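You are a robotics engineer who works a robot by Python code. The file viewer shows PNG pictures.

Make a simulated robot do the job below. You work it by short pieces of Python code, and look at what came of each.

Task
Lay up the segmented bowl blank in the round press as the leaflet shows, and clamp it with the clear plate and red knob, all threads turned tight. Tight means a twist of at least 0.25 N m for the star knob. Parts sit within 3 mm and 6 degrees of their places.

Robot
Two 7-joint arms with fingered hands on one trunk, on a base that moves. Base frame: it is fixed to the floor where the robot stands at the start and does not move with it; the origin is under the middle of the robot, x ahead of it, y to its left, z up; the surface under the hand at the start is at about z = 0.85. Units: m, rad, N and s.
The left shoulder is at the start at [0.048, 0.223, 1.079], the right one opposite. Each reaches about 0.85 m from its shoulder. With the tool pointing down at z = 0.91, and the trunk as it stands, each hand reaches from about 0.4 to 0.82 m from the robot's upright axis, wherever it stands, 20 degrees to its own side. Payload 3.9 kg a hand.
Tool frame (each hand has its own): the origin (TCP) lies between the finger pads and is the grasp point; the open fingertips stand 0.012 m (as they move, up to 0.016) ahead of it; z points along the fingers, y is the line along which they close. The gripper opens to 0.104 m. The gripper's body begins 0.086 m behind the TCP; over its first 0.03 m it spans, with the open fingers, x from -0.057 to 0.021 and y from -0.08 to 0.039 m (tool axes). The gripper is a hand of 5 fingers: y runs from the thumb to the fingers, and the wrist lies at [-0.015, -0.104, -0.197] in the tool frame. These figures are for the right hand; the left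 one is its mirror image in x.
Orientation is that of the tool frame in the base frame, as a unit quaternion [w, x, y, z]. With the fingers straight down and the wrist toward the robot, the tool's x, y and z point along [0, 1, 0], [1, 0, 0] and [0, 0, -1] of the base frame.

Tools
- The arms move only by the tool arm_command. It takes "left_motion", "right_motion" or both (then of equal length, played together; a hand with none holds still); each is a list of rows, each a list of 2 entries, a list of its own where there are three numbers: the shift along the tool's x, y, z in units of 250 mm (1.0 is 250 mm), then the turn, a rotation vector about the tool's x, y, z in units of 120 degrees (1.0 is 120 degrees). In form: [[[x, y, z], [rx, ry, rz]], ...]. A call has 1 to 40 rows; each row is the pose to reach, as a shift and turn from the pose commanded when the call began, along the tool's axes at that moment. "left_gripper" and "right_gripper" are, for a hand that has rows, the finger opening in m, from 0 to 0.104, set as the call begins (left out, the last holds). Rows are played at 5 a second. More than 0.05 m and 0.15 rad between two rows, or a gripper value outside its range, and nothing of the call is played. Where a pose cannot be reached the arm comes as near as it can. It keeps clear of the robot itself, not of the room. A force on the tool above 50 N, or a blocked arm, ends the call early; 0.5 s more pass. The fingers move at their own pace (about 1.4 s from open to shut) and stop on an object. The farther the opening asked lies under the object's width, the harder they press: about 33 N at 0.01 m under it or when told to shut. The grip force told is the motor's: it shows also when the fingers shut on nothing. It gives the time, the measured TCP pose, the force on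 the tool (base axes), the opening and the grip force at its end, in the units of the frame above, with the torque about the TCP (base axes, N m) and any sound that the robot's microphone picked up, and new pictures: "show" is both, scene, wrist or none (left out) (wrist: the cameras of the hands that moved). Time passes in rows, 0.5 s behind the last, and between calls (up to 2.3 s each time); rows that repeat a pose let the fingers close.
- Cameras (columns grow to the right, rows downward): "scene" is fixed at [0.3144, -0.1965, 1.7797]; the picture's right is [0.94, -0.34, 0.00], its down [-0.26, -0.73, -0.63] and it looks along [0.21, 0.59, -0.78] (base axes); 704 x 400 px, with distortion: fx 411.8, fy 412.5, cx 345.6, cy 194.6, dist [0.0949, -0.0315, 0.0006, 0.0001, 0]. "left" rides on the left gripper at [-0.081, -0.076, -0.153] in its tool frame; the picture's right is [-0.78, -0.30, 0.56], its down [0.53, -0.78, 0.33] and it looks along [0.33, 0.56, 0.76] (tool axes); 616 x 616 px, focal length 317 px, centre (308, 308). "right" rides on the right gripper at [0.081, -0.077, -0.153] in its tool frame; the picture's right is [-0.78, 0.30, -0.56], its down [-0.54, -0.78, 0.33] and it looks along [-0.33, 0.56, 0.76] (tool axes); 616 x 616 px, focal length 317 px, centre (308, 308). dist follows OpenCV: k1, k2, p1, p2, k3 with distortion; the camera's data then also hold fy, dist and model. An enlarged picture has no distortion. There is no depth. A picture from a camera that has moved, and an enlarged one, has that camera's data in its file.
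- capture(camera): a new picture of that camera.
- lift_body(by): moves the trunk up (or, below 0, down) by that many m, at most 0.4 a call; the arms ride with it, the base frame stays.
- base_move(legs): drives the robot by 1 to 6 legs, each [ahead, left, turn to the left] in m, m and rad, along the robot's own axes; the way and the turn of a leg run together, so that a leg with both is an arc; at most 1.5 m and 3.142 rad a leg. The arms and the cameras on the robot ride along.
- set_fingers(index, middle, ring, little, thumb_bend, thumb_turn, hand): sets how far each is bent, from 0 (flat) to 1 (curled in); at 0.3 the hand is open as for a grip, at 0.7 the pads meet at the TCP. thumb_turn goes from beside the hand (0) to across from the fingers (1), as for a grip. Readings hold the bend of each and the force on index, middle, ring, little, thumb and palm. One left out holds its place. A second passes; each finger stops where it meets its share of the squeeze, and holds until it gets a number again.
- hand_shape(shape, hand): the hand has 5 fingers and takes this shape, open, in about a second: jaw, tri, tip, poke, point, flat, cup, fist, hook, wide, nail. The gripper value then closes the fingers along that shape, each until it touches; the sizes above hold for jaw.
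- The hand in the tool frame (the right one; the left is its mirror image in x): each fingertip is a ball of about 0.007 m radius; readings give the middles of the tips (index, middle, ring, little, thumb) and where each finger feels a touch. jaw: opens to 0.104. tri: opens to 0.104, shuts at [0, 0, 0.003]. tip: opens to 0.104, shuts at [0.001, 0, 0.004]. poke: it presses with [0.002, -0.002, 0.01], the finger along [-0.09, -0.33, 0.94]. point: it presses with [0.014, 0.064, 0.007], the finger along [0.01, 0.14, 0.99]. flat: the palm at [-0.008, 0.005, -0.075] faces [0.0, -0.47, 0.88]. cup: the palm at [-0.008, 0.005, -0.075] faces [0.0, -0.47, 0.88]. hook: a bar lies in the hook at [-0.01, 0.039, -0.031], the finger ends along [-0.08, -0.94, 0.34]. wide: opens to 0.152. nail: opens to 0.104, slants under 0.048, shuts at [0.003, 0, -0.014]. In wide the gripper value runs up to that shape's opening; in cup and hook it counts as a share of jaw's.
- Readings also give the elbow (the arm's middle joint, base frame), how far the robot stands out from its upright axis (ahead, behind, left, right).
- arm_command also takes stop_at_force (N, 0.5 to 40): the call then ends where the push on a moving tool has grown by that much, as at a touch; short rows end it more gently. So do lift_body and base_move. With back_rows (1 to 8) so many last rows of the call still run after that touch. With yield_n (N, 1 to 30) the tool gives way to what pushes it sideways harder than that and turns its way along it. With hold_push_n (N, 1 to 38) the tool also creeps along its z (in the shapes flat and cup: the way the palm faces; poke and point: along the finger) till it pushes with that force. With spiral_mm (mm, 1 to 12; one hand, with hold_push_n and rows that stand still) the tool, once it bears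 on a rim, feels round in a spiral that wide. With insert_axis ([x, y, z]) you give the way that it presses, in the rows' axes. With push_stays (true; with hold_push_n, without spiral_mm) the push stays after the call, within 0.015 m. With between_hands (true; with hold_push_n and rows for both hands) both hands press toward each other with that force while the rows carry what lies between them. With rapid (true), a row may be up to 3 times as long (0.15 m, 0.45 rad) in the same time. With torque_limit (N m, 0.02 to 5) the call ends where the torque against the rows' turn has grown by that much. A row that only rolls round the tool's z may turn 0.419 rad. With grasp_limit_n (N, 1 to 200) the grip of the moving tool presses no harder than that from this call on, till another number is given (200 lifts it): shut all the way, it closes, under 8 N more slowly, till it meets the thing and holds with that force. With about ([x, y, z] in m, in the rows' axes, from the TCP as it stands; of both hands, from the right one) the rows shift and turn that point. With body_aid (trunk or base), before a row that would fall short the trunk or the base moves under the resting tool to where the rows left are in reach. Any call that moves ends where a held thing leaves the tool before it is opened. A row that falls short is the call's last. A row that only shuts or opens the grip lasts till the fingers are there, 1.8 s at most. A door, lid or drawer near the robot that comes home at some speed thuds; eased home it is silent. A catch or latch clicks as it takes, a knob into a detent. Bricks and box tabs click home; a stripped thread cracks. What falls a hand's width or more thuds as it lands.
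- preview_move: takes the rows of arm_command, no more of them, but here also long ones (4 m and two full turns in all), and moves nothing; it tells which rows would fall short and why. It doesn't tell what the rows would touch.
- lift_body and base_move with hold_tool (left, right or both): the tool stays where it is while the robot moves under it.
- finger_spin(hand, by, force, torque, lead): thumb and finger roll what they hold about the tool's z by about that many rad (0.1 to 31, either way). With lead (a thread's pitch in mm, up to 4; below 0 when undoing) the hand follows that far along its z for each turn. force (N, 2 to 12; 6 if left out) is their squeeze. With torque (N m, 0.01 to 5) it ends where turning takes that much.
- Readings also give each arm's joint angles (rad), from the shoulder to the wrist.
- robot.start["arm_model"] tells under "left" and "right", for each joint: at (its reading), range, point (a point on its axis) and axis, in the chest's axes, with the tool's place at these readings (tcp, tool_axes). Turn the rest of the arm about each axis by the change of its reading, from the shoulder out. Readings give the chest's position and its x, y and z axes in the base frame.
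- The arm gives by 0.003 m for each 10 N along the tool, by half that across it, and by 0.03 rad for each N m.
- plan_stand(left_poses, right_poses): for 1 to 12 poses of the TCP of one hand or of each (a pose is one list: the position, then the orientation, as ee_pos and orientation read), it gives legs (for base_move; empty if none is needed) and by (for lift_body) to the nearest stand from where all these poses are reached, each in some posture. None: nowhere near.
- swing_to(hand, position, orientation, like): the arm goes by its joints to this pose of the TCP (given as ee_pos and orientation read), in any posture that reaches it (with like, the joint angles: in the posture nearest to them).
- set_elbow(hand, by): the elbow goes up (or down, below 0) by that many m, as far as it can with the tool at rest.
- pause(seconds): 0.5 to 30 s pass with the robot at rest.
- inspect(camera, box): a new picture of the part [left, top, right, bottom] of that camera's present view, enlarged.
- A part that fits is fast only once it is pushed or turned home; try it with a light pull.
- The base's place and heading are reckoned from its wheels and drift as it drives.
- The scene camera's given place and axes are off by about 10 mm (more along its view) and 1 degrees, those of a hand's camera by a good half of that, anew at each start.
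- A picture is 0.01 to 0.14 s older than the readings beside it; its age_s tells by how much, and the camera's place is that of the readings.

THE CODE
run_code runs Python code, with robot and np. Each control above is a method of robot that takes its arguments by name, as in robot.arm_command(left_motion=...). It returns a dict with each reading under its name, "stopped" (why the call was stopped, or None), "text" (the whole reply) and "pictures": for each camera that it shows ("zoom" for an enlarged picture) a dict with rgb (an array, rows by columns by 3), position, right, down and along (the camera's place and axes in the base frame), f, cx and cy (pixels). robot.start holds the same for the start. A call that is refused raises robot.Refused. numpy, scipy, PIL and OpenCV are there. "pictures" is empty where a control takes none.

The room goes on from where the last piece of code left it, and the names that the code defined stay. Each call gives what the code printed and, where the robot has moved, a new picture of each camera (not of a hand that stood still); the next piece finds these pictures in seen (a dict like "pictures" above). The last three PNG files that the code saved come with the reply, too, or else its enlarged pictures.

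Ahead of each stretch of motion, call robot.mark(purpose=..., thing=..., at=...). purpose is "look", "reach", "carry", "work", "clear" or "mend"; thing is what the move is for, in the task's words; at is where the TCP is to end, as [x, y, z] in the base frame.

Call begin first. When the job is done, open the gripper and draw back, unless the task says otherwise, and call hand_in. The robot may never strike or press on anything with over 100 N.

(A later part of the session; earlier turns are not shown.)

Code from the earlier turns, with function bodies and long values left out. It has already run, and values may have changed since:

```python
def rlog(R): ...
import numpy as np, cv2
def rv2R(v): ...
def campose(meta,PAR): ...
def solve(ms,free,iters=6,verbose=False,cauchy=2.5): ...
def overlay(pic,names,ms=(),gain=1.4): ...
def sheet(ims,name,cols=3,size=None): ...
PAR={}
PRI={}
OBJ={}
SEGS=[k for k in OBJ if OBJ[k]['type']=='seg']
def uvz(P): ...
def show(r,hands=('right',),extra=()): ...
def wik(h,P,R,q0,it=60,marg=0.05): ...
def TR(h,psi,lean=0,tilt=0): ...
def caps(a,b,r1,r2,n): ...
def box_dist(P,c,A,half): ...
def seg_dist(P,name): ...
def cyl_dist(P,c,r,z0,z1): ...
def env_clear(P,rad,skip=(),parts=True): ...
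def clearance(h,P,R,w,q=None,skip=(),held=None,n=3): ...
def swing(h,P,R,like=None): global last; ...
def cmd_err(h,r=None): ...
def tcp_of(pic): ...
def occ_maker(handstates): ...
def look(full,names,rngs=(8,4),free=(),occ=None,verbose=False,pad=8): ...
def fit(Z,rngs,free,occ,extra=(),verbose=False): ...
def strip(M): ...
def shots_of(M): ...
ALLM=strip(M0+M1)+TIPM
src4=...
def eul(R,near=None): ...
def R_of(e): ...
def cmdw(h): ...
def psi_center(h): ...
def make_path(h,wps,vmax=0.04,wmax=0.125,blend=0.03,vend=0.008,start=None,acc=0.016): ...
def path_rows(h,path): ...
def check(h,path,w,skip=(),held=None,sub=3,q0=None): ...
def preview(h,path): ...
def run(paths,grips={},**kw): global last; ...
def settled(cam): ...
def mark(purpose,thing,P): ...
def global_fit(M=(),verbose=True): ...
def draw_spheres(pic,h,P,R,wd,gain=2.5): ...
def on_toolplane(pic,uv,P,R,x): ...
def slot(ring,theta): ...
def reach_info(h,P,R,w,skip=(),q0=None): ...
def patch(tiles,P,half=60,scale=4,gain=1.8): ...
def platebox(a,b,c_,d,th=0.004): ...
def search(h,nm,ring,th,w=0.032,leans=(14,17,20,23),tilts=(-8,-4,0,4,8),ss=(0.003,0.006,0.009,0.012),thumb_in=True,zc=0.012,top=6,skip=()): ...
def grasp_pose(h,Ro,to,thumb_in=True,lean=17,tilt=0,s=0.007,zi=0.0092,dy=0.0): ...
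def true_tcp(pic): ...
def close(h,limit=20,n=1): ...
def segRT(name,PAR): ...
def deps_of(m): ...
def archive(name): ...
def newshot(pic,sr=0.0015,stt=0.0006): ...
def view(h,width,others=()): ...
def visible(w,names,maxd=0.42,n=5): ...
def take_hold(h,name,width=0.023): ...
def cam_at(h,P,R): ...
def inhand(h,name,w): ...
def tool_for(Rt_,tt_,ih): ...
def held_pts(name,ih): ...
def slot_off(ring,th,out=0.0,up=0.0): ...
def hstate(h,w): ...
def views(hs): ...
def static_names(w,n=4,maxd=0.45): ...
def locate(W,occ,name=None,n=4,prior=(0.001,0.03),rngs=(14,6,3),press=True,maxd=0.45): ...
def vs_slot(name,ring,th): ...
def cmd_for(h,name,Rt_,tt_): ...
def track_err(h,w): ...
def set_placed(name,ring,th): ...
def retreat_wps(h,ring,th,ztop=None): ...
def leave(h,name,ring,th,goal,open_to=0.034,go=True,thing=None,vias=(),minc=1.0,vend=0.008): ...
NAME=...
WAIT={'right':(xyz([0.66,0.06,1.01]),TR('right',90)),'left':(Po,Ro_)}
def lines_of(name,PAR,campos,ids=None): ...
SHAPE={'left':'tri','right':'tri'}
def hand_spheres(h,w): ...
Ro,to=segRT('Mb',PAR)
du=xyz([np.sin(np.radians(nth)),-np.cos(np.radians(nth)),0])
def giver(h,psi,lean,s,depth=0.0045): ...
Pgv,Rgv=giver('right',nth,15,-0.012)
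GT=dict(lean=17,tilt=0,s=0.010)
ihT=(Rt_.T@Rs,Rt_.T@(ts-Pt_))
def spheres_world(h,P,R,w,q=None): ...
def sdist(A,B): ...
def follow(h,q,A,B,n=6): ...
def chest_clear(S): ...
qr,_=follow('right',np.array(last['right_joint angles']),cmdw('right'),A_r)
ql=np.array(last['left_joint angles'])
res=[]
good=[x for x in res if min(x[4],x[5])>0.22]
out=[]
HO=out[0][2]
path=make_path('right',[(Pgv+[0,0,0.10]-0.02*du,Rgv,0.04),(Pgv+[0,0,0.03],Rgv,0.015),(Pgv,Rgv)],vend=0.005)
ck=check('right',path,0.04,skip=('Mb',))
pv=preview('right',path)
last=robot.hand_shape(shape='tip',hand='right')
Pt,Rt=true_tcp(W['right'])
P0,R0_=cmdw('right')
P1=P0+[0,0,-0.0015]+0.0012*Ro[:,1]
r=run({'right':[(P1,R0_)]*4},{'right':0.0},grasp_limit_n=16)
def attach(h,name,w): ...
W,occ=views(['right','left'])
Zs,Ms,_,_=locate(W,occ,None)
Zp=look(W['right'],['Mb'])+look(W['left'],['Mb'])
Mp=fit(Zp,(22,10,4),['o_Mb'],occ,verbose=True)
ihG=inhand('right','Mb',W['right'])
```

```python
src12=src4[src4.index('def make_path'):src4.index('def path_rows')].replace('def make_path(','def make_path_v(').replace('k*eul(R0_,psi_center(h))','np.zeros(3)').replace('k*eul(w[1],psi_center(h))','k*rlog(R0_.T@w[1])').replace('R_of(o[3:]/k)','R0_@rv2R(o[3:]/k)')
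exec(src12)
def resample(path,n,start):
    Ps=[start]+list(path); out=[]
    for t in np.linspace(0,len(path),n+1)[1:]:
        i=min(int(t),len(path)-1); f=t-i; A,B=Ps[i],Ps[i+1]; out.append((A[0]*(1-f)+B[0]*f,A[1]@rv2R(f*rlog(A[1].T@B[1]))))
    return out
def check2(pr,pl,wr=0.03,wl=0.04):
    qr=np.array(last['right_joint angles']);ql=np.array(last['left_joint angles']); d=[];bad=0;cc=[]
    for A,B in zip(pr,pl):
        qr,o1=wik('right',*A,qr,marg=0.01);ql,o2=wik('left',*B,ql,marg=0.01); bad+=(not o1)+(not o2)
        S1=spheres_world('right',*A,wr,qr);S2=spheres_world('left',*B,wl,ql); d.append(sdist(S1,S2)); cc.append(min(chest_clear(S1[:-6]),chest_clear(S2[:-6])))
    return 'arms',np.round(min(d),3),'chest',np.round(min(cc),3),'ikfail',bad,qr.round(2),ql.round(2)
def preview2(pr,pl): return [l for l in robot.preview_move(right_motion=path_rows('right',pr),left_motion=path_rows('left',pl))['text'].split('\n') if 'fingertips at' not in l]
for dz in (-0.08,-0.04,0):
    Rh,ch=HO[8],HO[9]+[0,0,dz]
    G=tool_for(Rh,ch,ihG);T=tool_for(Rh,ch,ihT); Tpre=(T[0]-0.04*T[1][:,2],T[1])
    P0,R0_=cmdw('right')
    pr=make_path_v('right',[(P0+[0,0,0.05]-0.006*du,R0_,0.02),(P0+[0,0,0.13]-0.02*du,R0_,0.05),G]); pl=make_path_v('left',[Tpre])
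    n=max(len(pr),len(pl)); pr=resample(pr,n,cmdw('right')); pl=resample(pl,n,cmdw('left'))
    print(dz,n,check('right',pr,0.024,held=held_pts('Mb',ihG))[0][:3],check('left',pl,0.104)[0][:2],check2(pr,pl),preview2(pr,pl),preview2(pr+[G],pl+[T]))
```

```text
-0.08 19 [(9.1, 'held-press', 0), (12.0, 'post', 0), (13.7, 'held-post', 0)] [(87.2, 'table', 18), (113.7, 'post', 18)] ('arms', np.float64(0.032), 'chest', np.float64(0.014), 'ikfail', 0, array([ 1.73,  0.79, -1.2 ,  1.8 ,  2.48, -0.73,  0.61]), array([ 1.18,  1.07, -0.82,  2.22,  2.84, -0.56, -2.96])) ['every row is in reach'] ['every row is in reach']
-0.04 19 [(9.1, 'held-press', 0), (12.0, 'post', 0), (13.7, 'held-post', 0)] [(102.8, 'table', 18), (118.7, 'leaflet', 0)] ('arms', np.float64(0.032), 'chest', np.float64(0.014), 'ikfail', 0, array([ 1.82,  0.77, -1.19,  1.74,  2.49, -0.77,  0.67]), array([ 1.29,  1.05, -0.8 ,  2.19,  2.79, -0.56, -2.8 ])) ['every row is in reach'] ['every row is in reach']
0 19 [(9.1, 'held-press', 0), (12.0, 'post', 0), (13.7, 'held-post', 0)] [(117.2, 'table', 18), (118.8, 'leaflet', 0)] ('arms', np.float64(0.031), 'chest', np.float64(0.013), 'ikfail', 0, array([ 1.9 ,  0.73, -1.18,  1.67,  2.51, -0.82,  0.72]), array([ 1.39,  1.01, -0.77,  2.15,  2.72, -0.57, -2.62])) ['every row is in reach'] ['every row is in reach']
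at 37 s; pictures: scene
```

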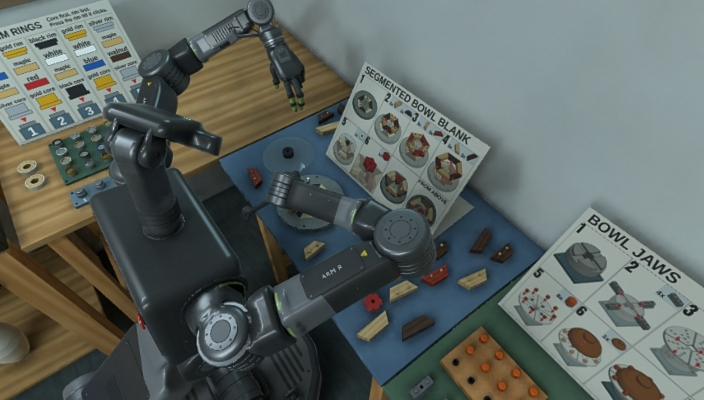

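```python
Rh,ch=HO[8],HO[9]+[0,0,-0.02]
G=tool_for(Rh,ch,ihG);T=tool_for(Rh,ch,ihT); Tpre=(T[0]-0.035*T[1][:,2],T[1])
pr=make_path_v('right',[(P0+[0,0,0.05]-0.006*du,R0_,0.02),(P0+[0,0,0.13]-0.02*du,R0_,0.05),G]); pl=make_path_v('left',[Tpre])
n=max(len(pr),len(pl)); pr=resample(pr,n,cmdw('right')); pl=resample(pl,n,cmdw('left')); print(check2(pr,pl))
mark('mend','upturned small maple segment',G[0])
r=run({'right':pr,'left':pl},{'left':0.044}); show(r,('right','left'),extra=('joint angles','fingertips'))
W,occ=views(['right','left']); print(track_err('right',W['right']),track_err('left',W['left']),sep='\n')
Zp=look(W['right'],['Mb'],pad=14)+look(W['left'],['Mb'],pad=14)
sheet([overlay(z,[n],[],1.8) for n,z in Zp],'a.png',2)
```

```text
('arms', np.float64(0.027), 'chest', np.float64(0.013), 'ikfail', 0, array([ 1.86,  0.75, -1.18,  1.71,  2.5 , -0.8 ,  0.7 ]), array([ 1.34,  1.01, -0.78,  2.17,  2.72, -0.56, -2.68]))
t 41.9 stopped: None
right pos [0.5205, 0.4156, 1.2331] F [-0.1, -0.2, 0.0] M [-0.01, 0.0, -0.01] w 0.0186 gf 15.9 ff [15.2, 0.0, 0.1, 0.1, 15.2, 0.0]
   joint angles [1.843, 0.747, -1.164, 1.71, 2.487, -0.805, 0.703]
   fingertips [[0.0006, 0.0166, 0.0041], [-0.0082, -0.0029, -0.0581], [-0.0254, -0.0041, -0.0648], [-0.0371, -0.0051, -0.0705], [0.0008, -0.0184, 0.0032]]
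left pos [0.485, 0.4472, 1.2005] F [-0.1, 0.5, 0.4] M [0.04, 0.06, -0.02] w 0.0439 gf 0.0 ff [0.1, 0.0, 0.0, 0.0, 0.0, 0.1]
   joint angles [1.169, 0.881, -0.552, 2.164, 2.442, -0.654, -2.435]
   fingertips [[-0.009, 0.0286, 0.0037], [0.009, 0.0291, 0.0048], [0.0254, -0.0071, -0.055], [0.0361, -0.0081, -0.0624], [0.0001, -0.0308, 0.0038]]
  >> left joints allow a turn about the tool's z of: [1.92, -2.094]
  >> right joints allow a turn about the tool's z of: [1.92, -2.269]
('true-cmd', array([-1.66, -1.14, -0.17]), array([0.2, 3. , 5. ]), 'pic-cmd', array([-1.66, -1.14, -0.17]), array([0.2, 3. , 5. ]), 'read-cmd', (array([-0.3, -1.1,  0. ]), array([0.5, 2.8, 5.2])))
('true-cmd', array([ 1.51,  0.86, -0.75]), array([-2.3,  5.5, -2.3]), 'pic-cmd', array([ 1.51,  0.86, -0.75]), array([-2.3,  5.5, -2.3]), 'read-cmd', (array([ 0.9,  0.3, -0.2]), array([-3.5,  1.3, -3.1])))
at 42 s; pictures: scene, right, left, a.png
```

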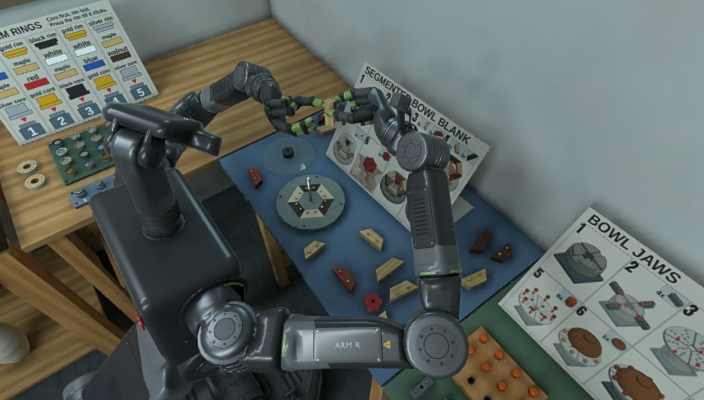

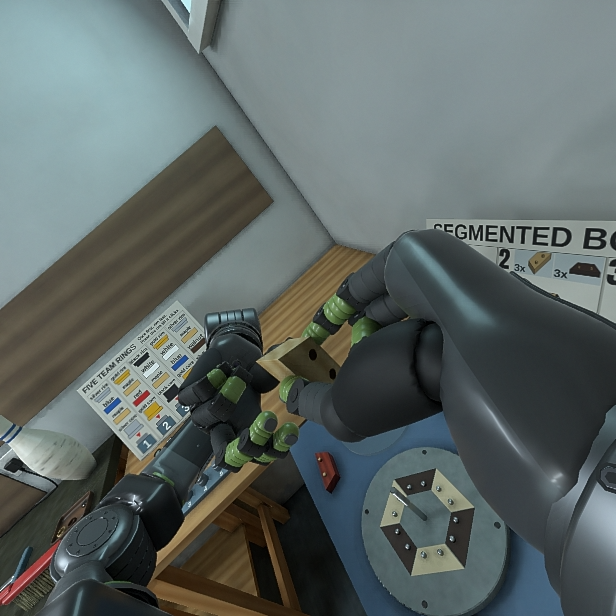

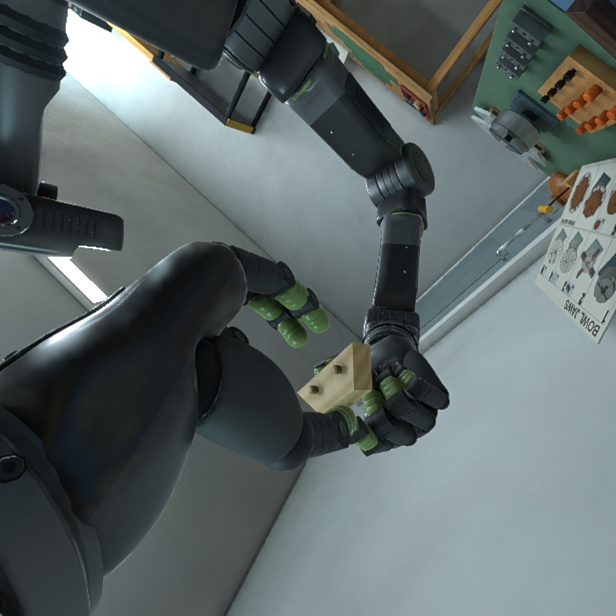

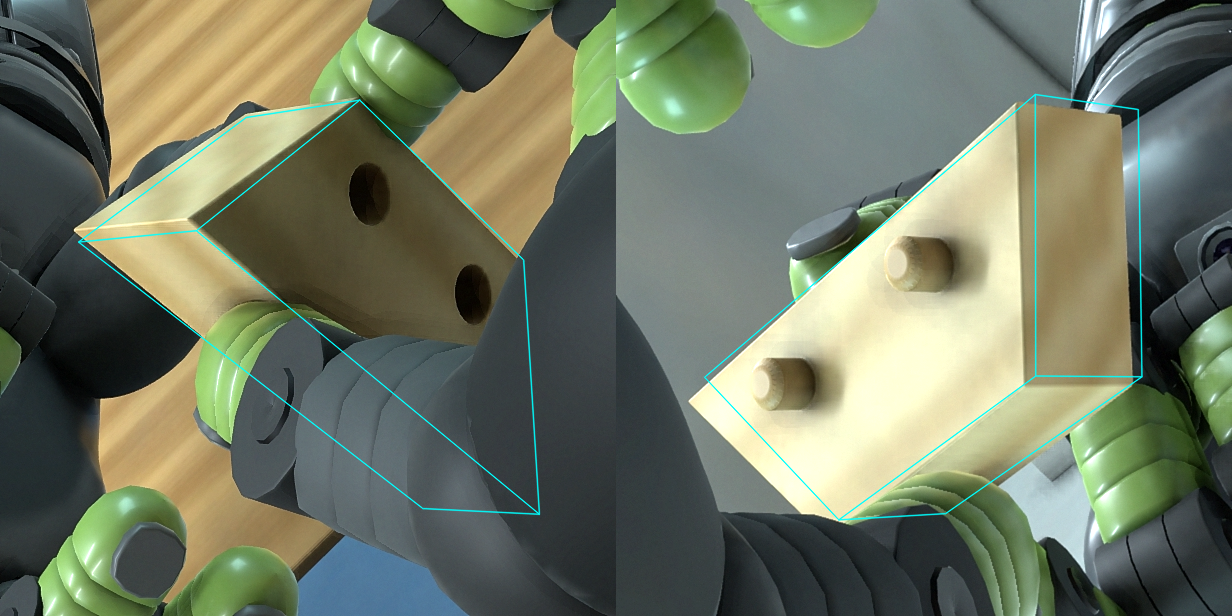

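```python
kl='shot_%d'%W['left']['meta']['shot']; PRI[kl]=(np.zeros(6),[0.006]*3+[0.002]*3)
M1=fit(Zp[:1],(20,8,4),['o_Mb'],occ,verbose=True); M2=fit(Zp[1:],(25,10,4),[kl],occ,verbose=True); solve(M1+M2,['o_Mb',kl],4); print((PAR[kl]*1000).round(1))
ihG=inhand('right','Mb',W['right']); print('giver tips',((np.array(last['right_fingertips'])[[0,4]]-ihG[1])@ihG[0]).round(4))
def cmd_to(h,w,P,R):
    Pt,Rt=true_tcp(w); Pc,Rc=cmdw(h); D=R@Rt.T; return D@(Pc-Pt)+P,D@Rc
Ro,to=segRT('Mb',PAR); T=tool_for(Ro,to,ihT)
print('gap',sdist(spheres_world('right',*true_tcp(W['right']),0.022),spheres_world('left',*T,0.024)))
Tc=cmd_to('left',W['left'],*T)
pl=make_path_v('left',[(Tc[0]+0.02*Ro[:,2],Tc[1],0.01),Tc],vend=0.004,acc=0.008); print(len(pl),preview('left',pl))
mark('mend','small maple segment',Tc[0])
r=run({'left':pl}); show(r,('right','left'))
W,occ=views(['right','left']); kl='shot_%d'%W['left']['meta']['shot']; PRI[kl]=(np.zeros(6),[0.006]*3+[0.002]*3)
Zp=look(W['right'],['Mb'],pad=14)+look(W['left'],['Mb'],pad=14)
M1=fit(Zp[:1],(8,4),['o_Mb'],occ,verbose=True); M2=fit(Zp[1:],(25,10,4),[kl],occ,verbose=True); solve(M1+M2,['o_Mb',kl],4)
Ro,to=segRT('Mb',PAR); Pt,Rt=true_tcp(W['left']); print('taker tips',((np.array(r['left_fingertips'])[[0,1,4]]@Rt.T+Pt-to)@Ro).round(4))
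sheet([overlay(z,[n],M1+M2,1.8) for n,z in Zp],'a.png',2)
```

```text
[('Mb', 'r', 7, 0.7)]
[('Mb', 'l', 8, 1.1)]
[ 4.4 -2.1 -1.9  1.4 -1.9  0.3]
giver tips [[ 0.0119  0.0166  0.0052]
 [ 0.0114 -0.0184  0.0045]]
gap 0.003198146015280303
4 every row is in reach
t 43.1 stopped: None
right pos [0.5205, 0.4154, 1.2331] F [-1.0, 0.4, 0.1] M [-0.01, 0.02, 0.02] w 0.0185 gf 16.3 ff [15.3, 0.0, 0.0, 0.1, 15.2, 0.1]
left pos [0.5073, 0.4268, 1.2107] F [-0.1, -0.3, 0.6] M [0.03, 0.01, -0.03] w 0.0439 gf 0.0 ff [0.0, 0.0, 0.0, 0.0, 0.0, 0.0]
  >> left joints allow a turn about the tool's z of: [2.269, -2.443]
[('Mb', 'r', 7, 0.7)]
[('Mb', 'l', 8, 1.2)]
taker tips [[-0.0176 -0.0283  0.0087]
 [-0.0001 -0.0288  0.0129]
 [-0.009   0.0311  0.0111]]
at 43 s; pictures: scene, left, a.png
```

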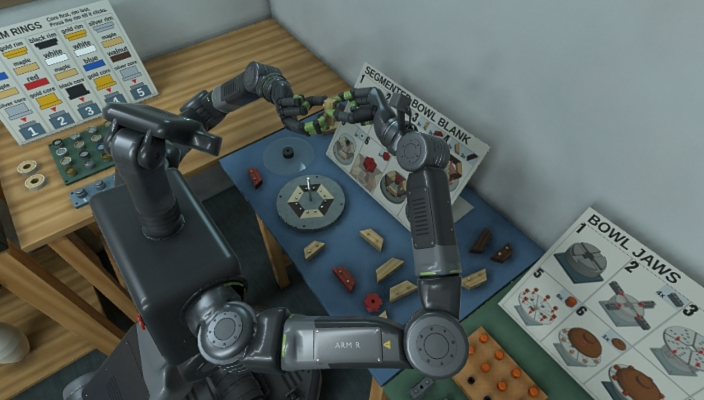

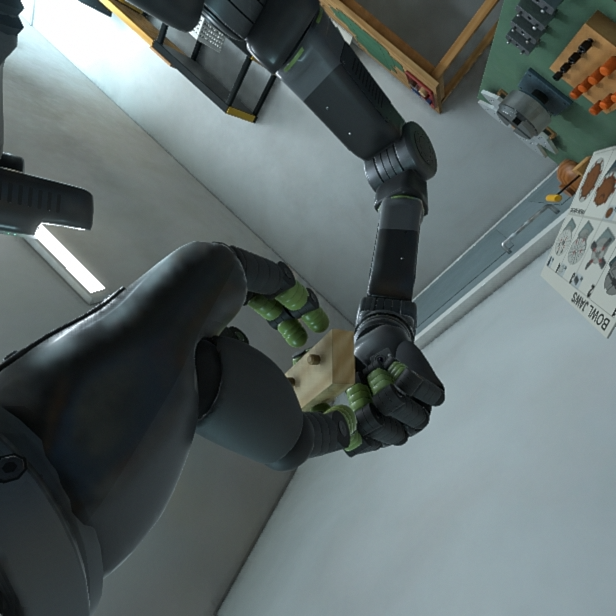

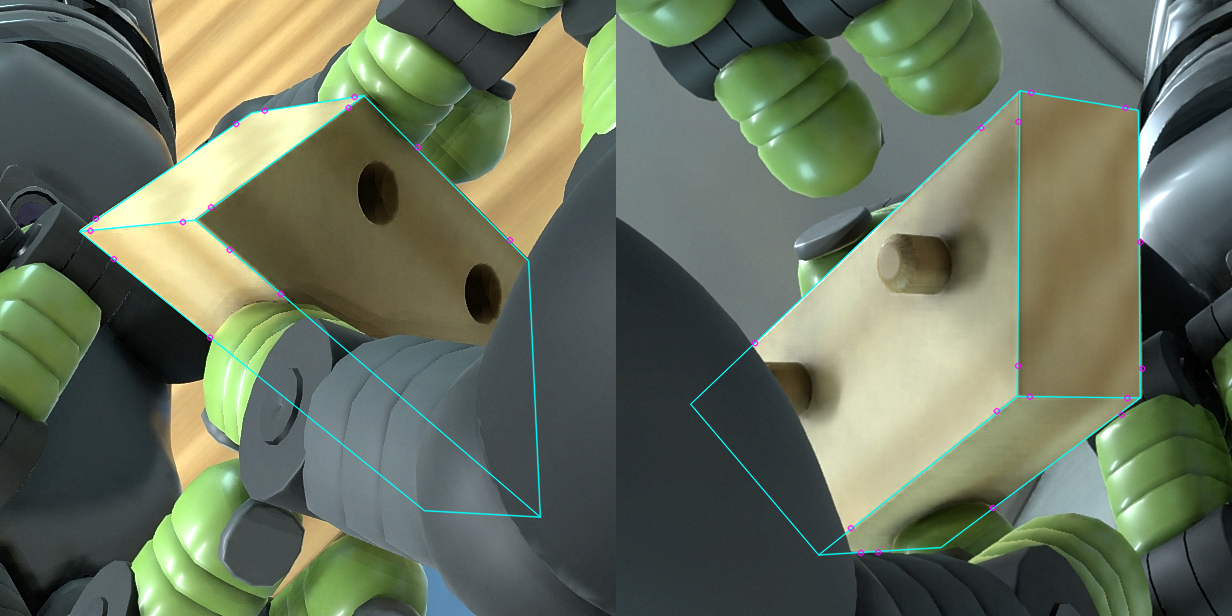

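```python
P0,R0_=cmdw('left'); P1=P0+Ro@np.array([-0.0018,-0.001,0.0008])
r=run({'left':[(P1,R0_)]*5},{'left':0.0},grasp_limit_n=20); show(r,('right','left'),extra=('touch',))
```

```text
t 44.6 stopped: None
right pos [0.5206, 0.4155, 1.233] F [0.4, 0.1, 0.5] M [-0.03, -0.02, 0.01] w 0.0189 gf 16.2 ff [15.4, 0.1, 0.0, 0.1, 15.5, 0.0]
   touch [[-0.0002, 0.0131, 0.0048], None, None, None, [0.0, -0.0133, 0.0034]]
left pos [0.5053, 0.4279, 1.2089] F [0.7, -0.4, -0.7] M [0.01, -0.02, 0.01] w 0.0226 gf 20.1 ff [9.1, 8.4, 0.0, 0.0, 17.6, 0.1]
   touch [[-0.0092, 0.0122, 0.0045], [0.0092, 0.0115, 0.0027], None, None, [0.0006, -0.0136, 0.0028]]
  >> left joints allow a turn about the tool's z of: [2.269, -2.443]
at 45 s; pictures: scene, left
```

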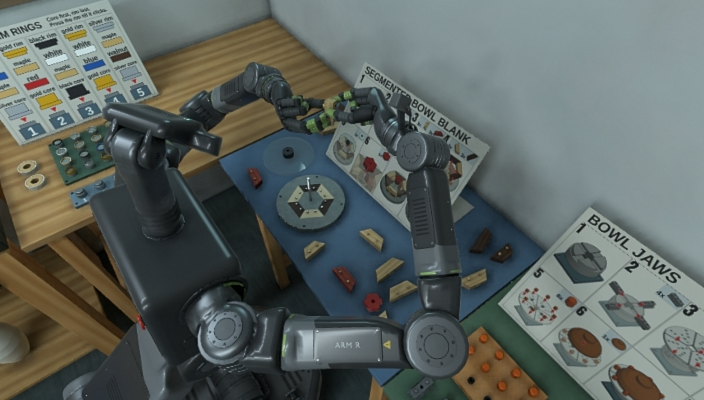

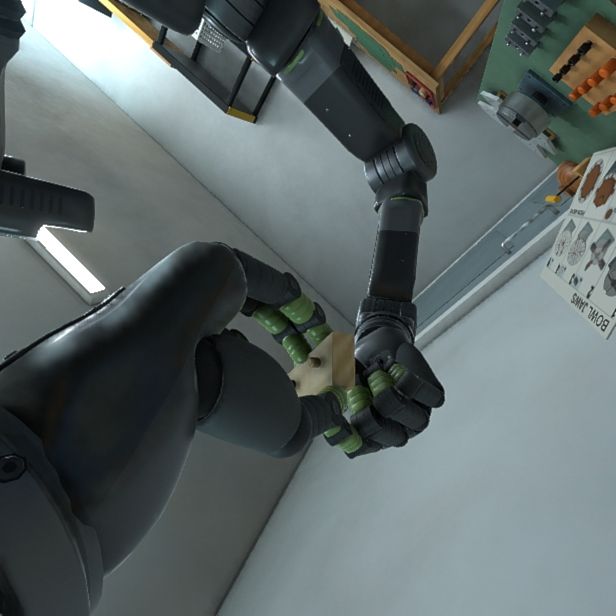

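```python
r=run({'right':[cmdw('right')]},{'right':0.044}); show(r,('right','left'),extra=('fingertips',))
W,occ=views(['right','left'])
Ro,to=segRT('Mb',PAR); kl='shot_%d'%W['left']['meta']['shot']
attach('left','Mb',W['left'])
Zp=look(W['left'],['Mb'],pad=14); Mp=fit(Zp,(25,10,4),['o_Mb'],occ,verbose=True)
ih=inhand('left','Mb',W['left']); print('tips',((np.array(r['left_fingertips'])[[0,1,4]]-ih[1])@ih[0]).round(4),np.degrees(rlog(ih[0]@ihT[0].T)))
sheet([overlay(z,[n],Mp,1.8) for n,z in Zp],'a.png',2)
Rg,Pg_=cmdw('right')[1],cmdw('right')[0]
pr=make_path_v('right',[(Pg_-0.05*Rg[:,2],Rg,0.02),WAIT['right']])
Ph,Rh=tool_for(*slot_off(1,-120,0.006,0.014),ih); Pv,Rv=tool_for(*slot_off(1,-120,0.02,0.05),ih); Pv0,Rv0=tool_for(*slot_off(1,-120,0.03,0.13),ih)
P0,R0_=cmdw('left')
pl=make_path_v('left',[(P0-0.03*R0_[:,2],R0_,0.02),(Pv0,Rv0,0.05),(Pv,Rv,0.02),(Ph,Rh)],vend=0.005)
n=max(len(pr),len(pl)); pr2=pr+[pr[-1]]*(n-len(pr)); pl2=pl+[pl[-1]]*(n-len(pl))
print(len(pr),len(pl),check('right',pr,0.044)[0][:3],check('left',pl,0.024,held=held_pts('Mb',ih)),check2(pr2,pl2),preview2(pr2,pl2))
```

```text
t 46.3 stopped: None
right pos [0.5207, 0.4154, 1.2331] F [-0.2, -0.6, -0.1] M [-0.02, -0.01, 0.02] w 0.0425 gf 0.1 ff [0.0, 0.1, 0.1, 0.0, 0.0, 0.1]
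   fingertips [[0.0009, 0.0288, 0.0046], [-0.0087, -0.0033, -0.0487], [-0.0251, -0.0084, -0.0566], [-0.0366, -0.0083, -0.0622], [0.0001, -0.0303, 0.0024]]
left pos [0.5052, 0.4279, 1.2089] F [0.2, 0.5, -0.6] M [0.04, 0.03, -0.01] w 0.0199 gf 20.2 ff [9.8, 8.8, 0.1, 0.1, 18.6, 0.1]
   fingertips [[-0.0084, 0.0174, 0.0038], [0.008, 0.0169, 0.0043], [0.0248, -0.0051, -0.0653], [0.0369, -0.006, -0.0704], [-0.0006, -0.0176, 0.0026]]
  >> right joints allow a turn about the tool's z of: [1.92, -2.269]
[('Mb', 'l', 5, 0.5)]
tips [[-0.0175 -0.0186  0.0097]
 [-0.0018 -0.0178  0.0143]
 [-0.011   0.0165  0.0125]] [ 0.83302359 -0.95196412  1.17768027]
16 19 [(116.0, 'leaflet', 15), (131.1, 'Mc', 15), (132.5, 'ML1', 15)] ([(11.3, 'post', 18), (14.0, 'held-press', 18), (16.9, 'press', 18), (31.8, 'held-table', 18), (33.1, 'held-post', 18)], 'ikfail 0', array([ 1.71,  0.85, -1.53,  2.21,  1.88, -0.93, -0.91])) ('arms', np.float64(0.037), 'chest', np.float64(0.103), 'ikfail', 0, array([ 1.68,  0.9 , -1.12,  1.63,  2.04, -1.54, -0.74]), array([ 1.71,  0.85, -1.53,  2.21,  1.88, -0.93, -0.91])) ['every row is in reach']
at 46 s; pictures: scene, right, a.png
```

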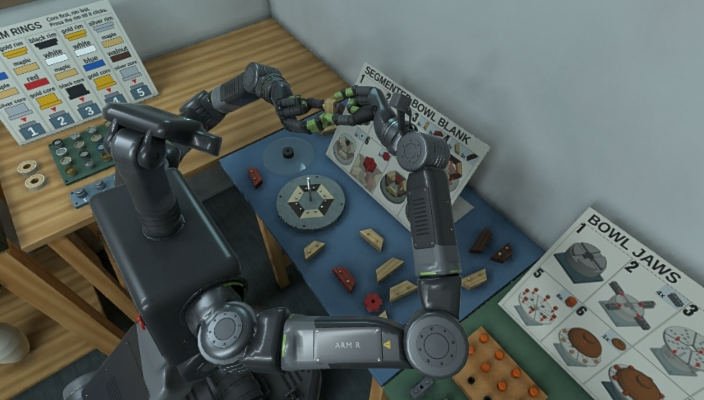

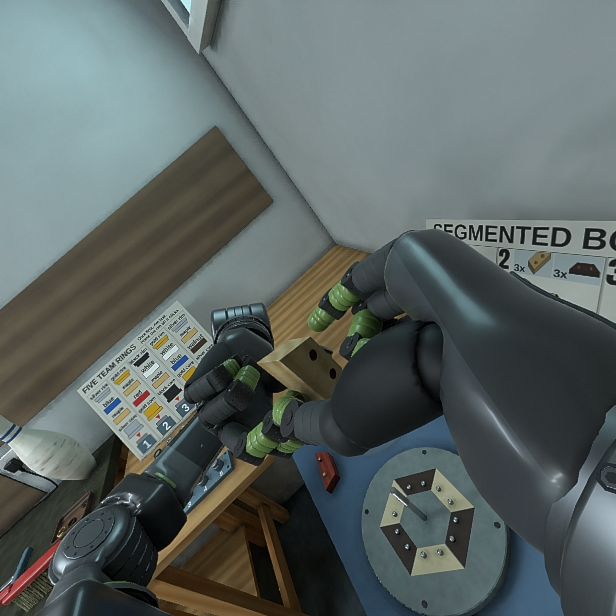

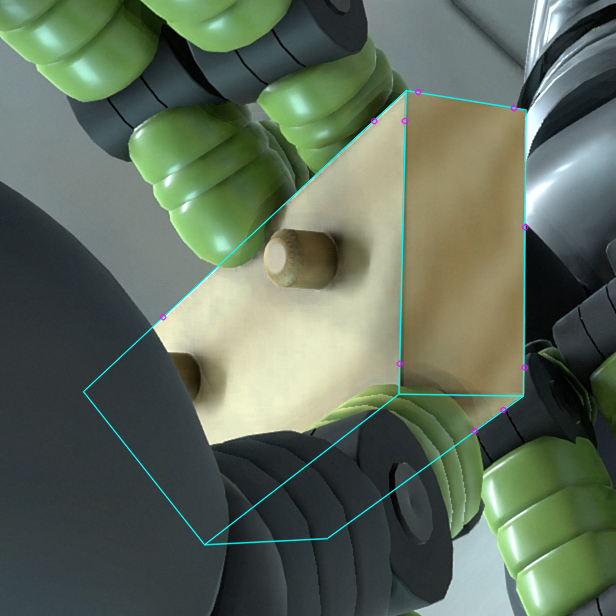

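```python
SHAPE['right']='tri'
for h,nm in (('right','Ma'),('left','Ma'),('left','Mf'),('left','W3')):
    for lean in (12,17):
        P,R=grasp_pose(h,*segRT(nm,PAR),lean=lean); print(h,nm,lean,reach_info(h,P,R,0.034,skip=(nm,'table')))
for th in (120,0,-60,180,60):
    P,R=grasp_pose('left',*slot(1,th)); print('left',th,reach_info('left',P,R,0.032))
SHAPE['right']='tip'
```

```text
right Ma 12 (True, array([ 2.3 , -0.1 , -2.14,  1.91,  2.21, -1.53,  2.97]), 'sw 0.398', [(17.3, 'press'), (29.2, 'R1'), (36.1, 'post'), (93.2, 'Mc')])
right Ma 17 (True, array([ 2.15, -0.02, -2.03,  1.85,  2.15, -1.7 ,  2.97]), 'sw 0.412', [(16.4, 'press'), (30.5, 'R1'), (36.0, 'post'), (89.7, 'Mc')])
left Ma 12 (True, array([ 1.78,  0.43, -1.7 ,  2.4 ,  1.  , -1.01,  0.63]), 'sw 0.268', [(19.0, 'R1'), (32.6, 'press'), (92.6, 'post'), (95.7, 'Mc')])
left Ma 17 (True, array([ 1.78,  0.39, -1.71,  2.44,  0.9 , -1.09,  0.68]), 'sw 0.256', [(18.5, 'R1'), (33.7, 'press'), (101.1, 'Mc'), (103.6, 'post')])
left Mf 12 (True, array([ 1.74,  0.57, -1.72,  0.95,  1.28, -0.92,  0.32]), 'sw 0.578', [(-21.2, 'leaflet'), (0.3, 'WL3'), (1.8, 'wall'), (29.7, 'ML3')])
left Mf 17 (True, array([ 1.75,  0.55, -1.74,  0.98,  1.17, -0.95,  0.38]), 'sw 0.574', [(-17.9, 'leaflet'), (0.3, 'WL3'), (2.3, 'wall'), (30.9, 'ML3')])
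left W3 12 (True, array([ 1.62,  0.89, -1.47,  1.  ,  2.14, -1.31, -1.56]), 'sw 0.572', [(5.2, 'ML3'), (41.6, 'WL3'), (81.6, 'Mf'), (84.7, 'leaflet')])
left W3 17 (True, array([ 1.61,  0.96, -1.46,  1.12,  2.12, -1.21, -1.56]), 'sw 0.556', [(4.7, 'ML3'), (44.7, 'WL3'), (83.0, 'leaflet'), (83.5, 'plate')])
left 120 (True, array([ 2.31,  0.17, -2.38,  1.72,  2.46, -1.58,  2.97]), 'sw 0.442', [(2.4, 'press'), (2.7, 'post'), (20.2, 'table'), (60.1, 'plate')])
left 0 (True, array([ 1.9 ,  0.39, -1.75,  2.16,  1.06, -1.75,  1.64]), 'sw 0.333', [(2.4, 'press'), (2.7, 'post'), (20.2, 'table'), (75.0, 'leaflet')])
left -60 (True, array([ 1.84,  0.68, -1.71,  2.34,  0.97, -1.11,  0.69]), 'sw 0.283', [(2.4, 'press'), (2.7, 'post'), (20.2, 'table'), (64.7, 'Mc')])
left 180 (True, array([ 1.6 ,  0.66, -1.43,  1.88,  2.22, -1.64, -1.99]), 'sw 0.405', [(2.4, 'press'), (2.7, 'post'), (20.2, 'table'), (100.8, 'Mc')])
left 60 (True, array([ 1.98,  0.28, -1.87,  1.86,  1.61, -1.98,  2.43]), 'sw 0.410', [(2.4, 'press'), (2.7, 'post'), (20.2, 'table'), (56.5, 'plate')])
at 46 s; pictures: none, as the robot has not moved
```

```python
SHAPE['right']='tri'
def sparse(h,poses,start=None):
    A=cmdw(h) if start is None else start; out=[]
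    for B in poses:
        e0=eul(A[1],psi_center(h));e1=eul(B[1],psi_center(h)); n=int(np.abs(e1-e0).max()/0.8)+1
        for t in np.linspace(0,1,n+1)[1:]: out.append((A[0]+(B[0]-A[0])*t,R_of(e0+(e1-e0)*t)))
        A=B
    return out
for lean,s in ((-15,-0.007),(17,0.007)):
    P,R=grasp_pose('right',*segRT('Ma',PAR),lean=lean,s=s); print('right Ma',lean,reach_info('right',P,R,0.034,skip=('Ma','table')))
    print('   ',preview('right',pr[::3]+[WAIT['right']]+sparse('right',[(P+[0,0,0.13],R),(P,R)],WAIT['right'])))
    P,R=grasp_pose('right',*slot(1,120),lean=lean,s=s); print('right 120',lean,reach_info('right',P,R,0.032))
    P,R=grasp_pose('left',*slot(1,120),lean=lean,s=s); print('left 120',lean,reach_info('left',P,R,0.032))
    st_=(Pv0,Rv0); print('   ',preview('left',pl[:14:3]+[st_]+sparse('left',[(P+[0,0,0.13],R),(P,R)],st_)))
for lean,s,tilt in ((-15,-0.007,0),(-18,-0.007,0),(-15,-0.007,-4),(-15,-0.009,-4)):
    P,R=grasp_pose('left',*segRT('Mf',PAR),lean=lean,s=s,tilt=tilt); print('Mf',lean,s,tilt,reach_info('left',P,R,0.032,skip=('table',)))
    P,R=grasp_pose('left',*slot(1,0),lean=lean,s=s,tilt=tilt); print('   ',reach_info('left',P,R,0.032))
SHAPE['right']='tip'
```

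```text
right Ma -15 (False, array([ 1.88,  0.21, -1.71,  2.01,  1.61, -1.98,  2.97]), 'sw 0.372', [(15.9, 'R1'), (33.1, 'press'), (81.8, 'post'), (113.4, 'Mc')])
    right hand would fall short: row 11, 12 (row 11: joint 1, 7 at its end (1 is at the shoulder); short by 0.009 m and 0.105 rad; another posture of the arm reaches the last pose; with body_aid the robot looks for a place from which the rows are in reach)
right 120 -15 (True, array([ 1.66,  0.05, -1.54,  1.35,  2.16, -1.31, -0.78]), 'sw 0.518', [(1.8, 'press'), (2.0, 'post'), (19.6, 'table'), (53.4, 'plate')])
left 120 -15 (False, array([ 2.89, -0.37, -2.54,  2.04,  2.75, -1.11,  2.97]), 'sw 0.364', [(1.8, 'press'), (2.0, 'post'), (19.6, 'table'), (74.7, 'plate')])
    left hand would fall short: row 12, 13 (row 12: joint 1, 7 at its end (1 is at the shoulder); short by 0.003 m and 0.07 rad; another posture of the arm reaches the last pose; with body_aid the robot looks for a place from which the rows are in reach)
right Ma 17 (True, array([ 2.15, -0.02, -2.03,  1.85,  2.15, -1.7 ,  2.97]), 'sw 0.412', [(16.4, 'press'), (30.5, 'R1'), (36.0, 'post'), (89.7, 'Mc')])
    right hand would fall short: row 11, 12 (row 11: the arm would meet the other arm; short by 0.041 m and 0.628 rad; another posture of the arm reaches the last pose; with body_aid the robot looks for a place from which the rows are in reach)
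right 120 17 (True, array([ 1.72,  0.29, -1.59,  1.92,  1.65, -0.86, -0.58]), 'sw 0.394', [(2.4, 'press'), (2.7, 'post'), (20.2, 'table'), (75.4, 'plate')])
left 120 17 (True, array([ 2.31,  0.17, -2.38,  1.72,  2.46, -1.58,  2.97]), 'sw 0.442', [(2.4, 'press'), (2.7, 'post'), (20.2, 'table'), (60.1, 'plate')])
    left hand would fall short: row 11, 12, 13 (row 11: the arm would meet the other arm; short by 0.006 m and 0.279 rad; another posture of the arm reaches the last pose; with body_aid the robot looks for a place from which the rows are in reach)
Mf -15 -0.007 0 (True, array([ 1.66,  0.58, -1.57,  0.6 ,  1.92, -0.92, -0.15]), 'sw 0.614', [(-2.0, 'wall'), (2.9, 'Mf'), (3.4, 'WL3'), (29.2, 'W3')])
    (True, array([ 1.79,  0.85, -1.69,  2.34,  0.91, -1.24,  1.71]), 'sw 0.283', [(1.8, 'press'), (2.0, 'post'), (19.6, 'table'), (69.2, 'plate')])
Mf -18 -0.007 0 (True, array([ 1.65,  0.56, -1.55,  0.54,  1.99, -0.94, -0.2 ]), 'sw 0.618', [(-2.2, 'wall'), (2.9, 'Mf'), (3.7, 'WL3'), (30.0, 'W3')])
    (True, array([ 1.77,  0.89, -1.69,  2.35,  0.9 , -1.19,  1.71]), 'sw 0.281', [(1.8, 'press'), (3.0, 'post'), (19.6, 'table'), (66.6, 'plate')])
Mf -15 -0.007 -4 (True, array([ 1.65,  0.65, -1.58,  0.75,  1.88, -0.81, -0.07]), 'sw 0.601', [(0.2, 'WL3'), (1.1, 'wall'), (2.8, 'Mf'), (26.3, 'W3')])
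    (True, array([ 1.74,  0.85, -1.68,  2.39,  0.79, -1.29,  1.76]), 'sw 0.270', [(0.7, 'post'), (2.0, 'press'), (19.8, 'table'), (68.7, 'plate')])
Mf -15 -0.009 -4 (True, array([ 1.65,  0.65, -1.58,  0.74,  1.89, -0.81, -0.08]), 'sw 0.602', [(0.4, 'WL3'), (0.8, 'wall'), (2.8, 'Mf'), (27.5, 'W3')])
    (True, array([ 1.74,  0.86, -1.68,  2.39,  0.79, -1.29,  1.75]), 'sw 0.269', [(2.0, 'press'), (2.4, 'post'), (19.8, 'table'), (67.2, 'plate')])
at 46 s; pictures: scene
```

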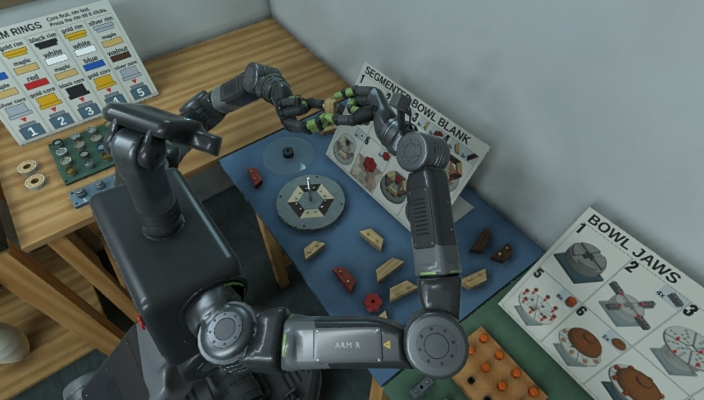

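```python
mark('carry','small maple segment',Ph)
r=run({'right':pr2,'left':pl2}); show(r,('right','left'),extra=('joint angles',))
W,occ=views(['left','right']); Zs,Ms,Zp,Mp=locate(W,occ,'Mb'); print(vs_slot('Mb',1,-120)); print(track_err('left',W['left']))
sheet([overlay(z,[n],Ms+Mp,1.8) for n,z in Zp+[x for x in Zs if x[0]=='press']],'a.png',4,size=450)
```

```text
t 50.5 stopped: None
right pos [0.6196, 0.233, 1.0096] F [-1.1, 0.0, 0.3] M [-0.02, -0.01, -0.01] w 0.0427 gf 0.0 ff [0.1, 0.0, 0.0, 0.1, 0.1, 0.0]
   joint angles [1.644, 0.894, -1.075, 1.635, 2.021, -1.559, -0.728]
left pos [0.438, 0.4314, 0.8998] F [0.6, -0.1, -0.6] M [0.01, -0.01, -0.03] w 0.0199 gf 20.0 ff [10.0, 8.7, 0.1, 0.0, 18.5, 0.0]
   joint angles [1.686, 0.841, -1.513, 2.215, 1.862, -0.932, -0.904]
  >> left joints allow a turn about the tool's z of: [3.142, -0.873]
  >> right joints allow a turn about the tool's z of: [4.014, -2.094]
[('press', 'l', 18, 2.2), ('Ma', 'l', 9, 1.1), ('Mc', 'l', 0, None), ('R1', 'l', 1, 0.2), ('ML1', 'l', 0, None), ('press', 'r', 14, 2.1), ('Md', 'r', 3, 0.3), ('ML1', 'r', 7, 0.6), ('R2', 'r', 7, 1.2), ('R1', 'r', 9, 1.1)]
shots [[-1.8, -1.1, -1.5, 1.7, -1.9, 0.1], [-0.8, -0.1, 0.2, 0.8, -0.3, 0.6]]
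[('Mb', 'l', 6, 0.7), ('Mb', 'r', 4, 0.4)]
inhand change [  0.11   0.14   1.06  -4.41 -12.29  -1.48] sd [0.11 0.1  0.15 5.4  4.36 4.02]
along 2.07 out 7.60 up 13.53 mm; roll -0.35 pitch -0.73 yaw 0.26 deg
('true-cmd', array([ 1.08, -1.43,  0.26]), array([-1. , -2.5, -1.7]), 'pic-cmd', array([-0.61,  0.84, -0.11]), array([ 0.8, -1.4, -0.2]), 'read-cmd', (array([-0.1, -1.7,  0.9]), array([ 0.8, -2.8, -0.5])))
at 51 s; pictures: scene, right, left, a.png
```

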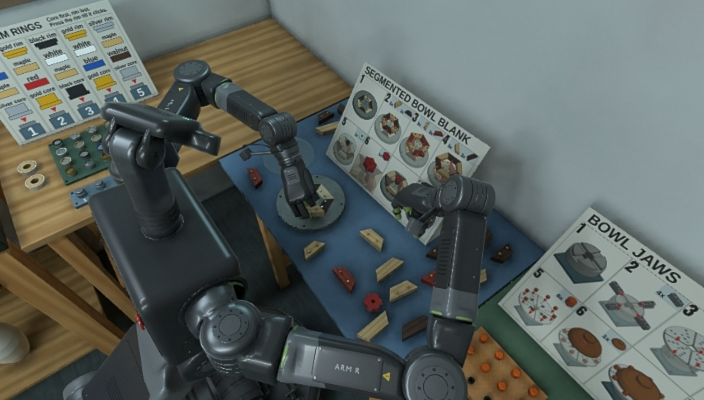

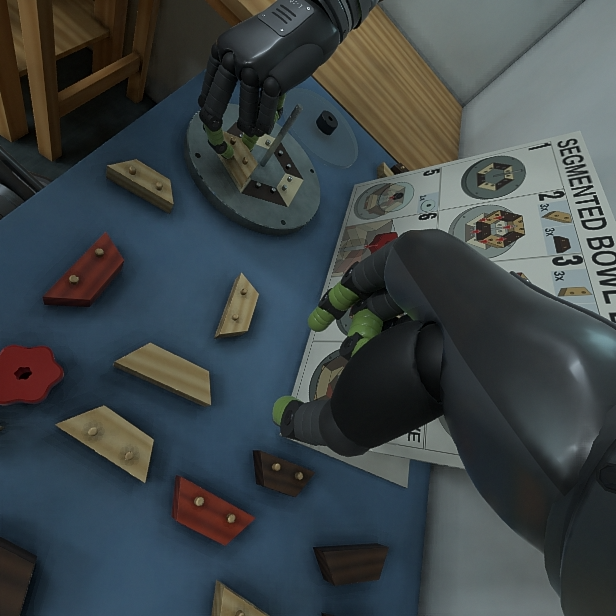

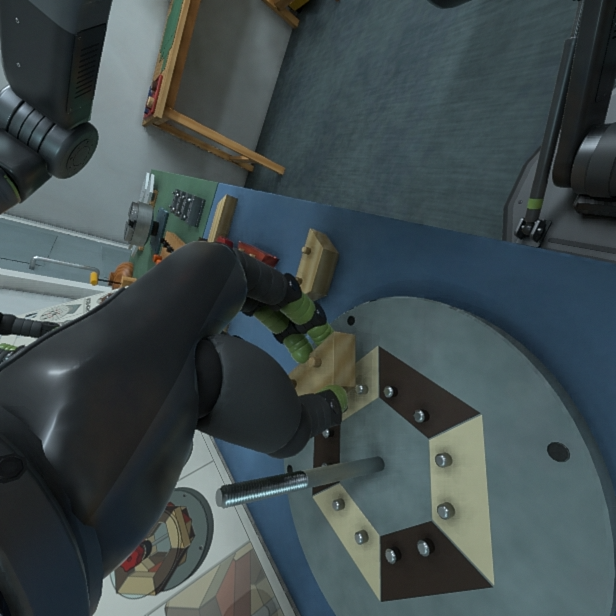

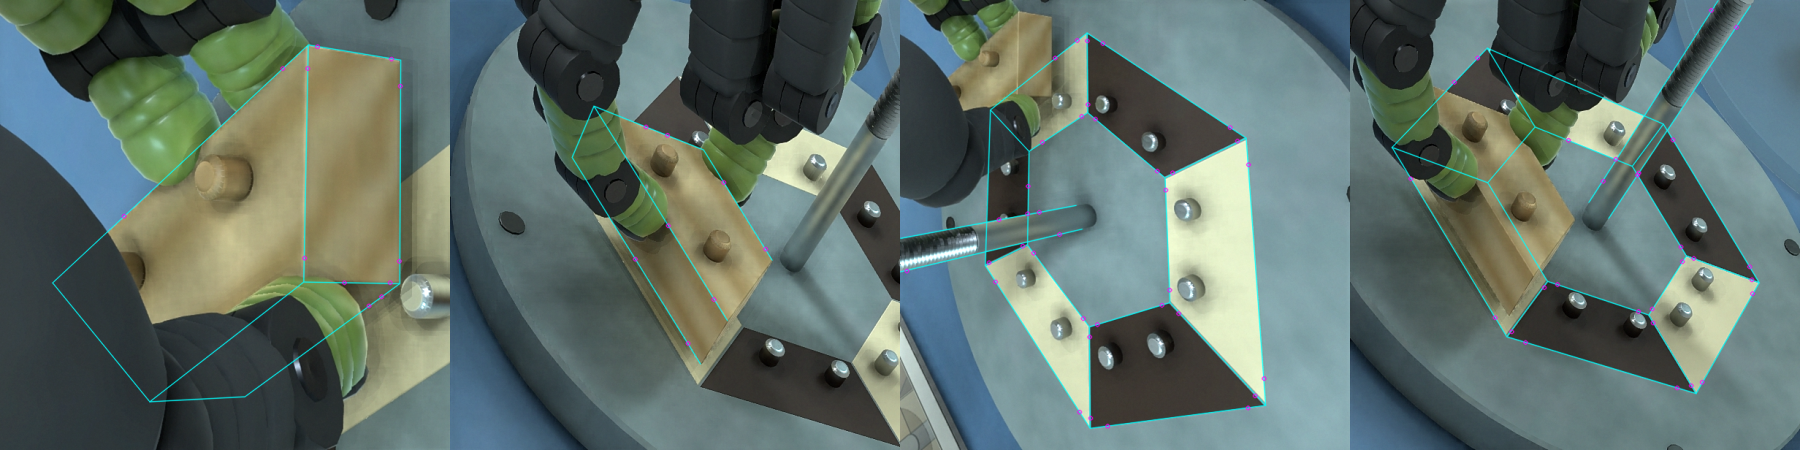

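```python
src13=r'''
def slot_err(name,ring,th):
    Ro,to=segRT(name,PAR); Rs,ts=slot(ring,th); d=Rs.T@(to-ts); return np.array([d[0],-d[1],d[2]]),np.degrees(rlog(Rs.T@Ro))
def other(h): return 'left' if h=='right' else 'right'
STEREO=[True]
def see(h,name,ring,th,save=True,**kw):
    global W,occ,Zs,Ms,Zp,Mp
    W,occ=views([h,other(h)] if STEREO[0] else [h]); Zs,Ms,Zp,Mp=locate(W,occ,name,**kw); print('>>',vs_slot(name,ring,th))
    if save: sheet([overlay(z,[n],Ms+Mp,1.8) for n,z in Zp],'a.png',2,size=500)
    return slot_err(name,ring,th)
def align(h,name,ring,th,up=0.0088,out=0.0):
    Pa,Ra=cmd_for(h,name,*slot_off(ring,th,out,up)); path=make_path(h,[(Pa,Ra)],vend=0.003,acc=0.005)
    r=run({h:path}); show(r,(h,)); return see(h,name,ring,th)
def insert(h,name,ring,th,F=4.5,deep=-0.003):
    e,a=slot_err(name,ring,th)
    Pa,Ra=cmd_for(h,name,*slot_off(ring,th,0,min(0.0078,e[2]))); Pb,Rb=cmd_for(h,name,*slot_off(ring,th,0,deep))
    path=[(Pa,Ra)]+[(Pa+(Pb-Pa)*t,Ra) for t in (0.3,0.58,0.8,1.0)]
    r=run({h:path},stop_at_force=F); show(r,(h,)); return see(h,name,ring,th)
def release(h,name,ring,th,open_to=0.034):
    P,R=cmdw(h)
    set_placed(name,ring,th); mark('clear',NAME[name],P)
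    r=run({h:[(P,R)]},{h:open_to}); show(r,(h,))
    assert r[h+'_gripper_force']<1 and r[h+'_grip_width']>open_to-0.003
    return r
'''
exec(src13)
ALLM.extend(strip(Ms))
e,a=align('left','Mb',1,-120)
assert np.abs(e[:2]).max()<0.002
e,a=insert('left','Mb',1,-120)
```

```text
t 51.5 stopped: None
left pos [0.4381, 0.4389, 0.8946] F [0.0, -0.6, -0.6] M [-0.03, 0.01, 0.0] w 0.0198 gf 19.8 ff [10.1, 8.6, 0.0, 0.1, 18.7, 0.0]
  >> left joints allow a turn about the tool's z of: [2.967, -0.873]
[('press', 'l', 15, 2.5), ('Ma', 'l', 8, 0.8), ('Mc', 'l', 0, None), ('R1', 'l', 3, 0.5), ('ML1', 'l', 0, None), ('press', 'r', 16, 3.4), ('Md', 'r', 3, 0.3), ('ML1', 'r', 7, 0.5), ('R2', 'r', 7, 1.1), ('R1', 'r', 9, 1.1)]
shots [[0.2, 0.3, -1.5, 0.6, -2.1, -0.7], [-0.7, 0.1, 0.3, 0.8, -0.4, 0.5]]
[('Mb', 'l', 6, 0.9), ('Mb', 'r', 4, 0.3)]
inhand change [  0.35  -0.02  -0.28 -15.    -7.14 -15.84] sd [0.1  0.1  0.15 5.5  4.22 3.94]
>> along -0.91 out -0.26 up 7.79 mm; roll -0.55 pitch -0.12 yaw 1.56 deg
t 52.9 stopped: stopped in row 4 (left hand): the force on the tool changed by as much as was asked; the commanded pose now lies on the row's line, as far along as the tool got
left pos [0.4391, 0.4396, 0.8909] F [-1.0, -0.3, -0.9] M [0.03, 0.02, -0.03] w 0.0195 gf 20.3 ff [9.7, 8.1, 0.0, 0.0, 17.7, 0.1]
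  >> left joints allow a turn about the tool's z of: [2.967, -0.873]
  >> stopped in row 4 (left hand): the force on the tool changed by as much as was asked; the commanded pose now lies on the row's line, as far along as the tool got
[('press', 'l', 15, 2.7), ('Ma', 'l', 8, 0.6), ('Mc', 'l', 0, None), ('R1', 'l', 1, 0.0), ('ML1', 'l', 0, None), ('press', 'r', 14, 3.3), ('Md', 'r', 3, 0.3), ('ML1', 'r', 7, 0.6), ('R2', 'r', 7, 1.1), ('R1', 'r', 9, 1.1)]
shots [[-1.4, -0.0, -1.3, 1.0, -1.8, -1.1], [-0.7, 0.0, 0.2, 0.7, -0.4, 0.5]]
[('Mb', 'l', 6, 0.5), ('Mb', 'r', 4, 0.5)]
inhand change [ 0.41 -0.07 -0.01  5.21  5.36 -6.62] sd [0.1  0.1  0.15 5.35 4.42 4.  ]
>> along 0.33 out -0.29 up 4.55 mm; roll 0.06 pitch 0.75 yaw -0.24 deg
at 53 s; pictures: scene, left, a.png
```

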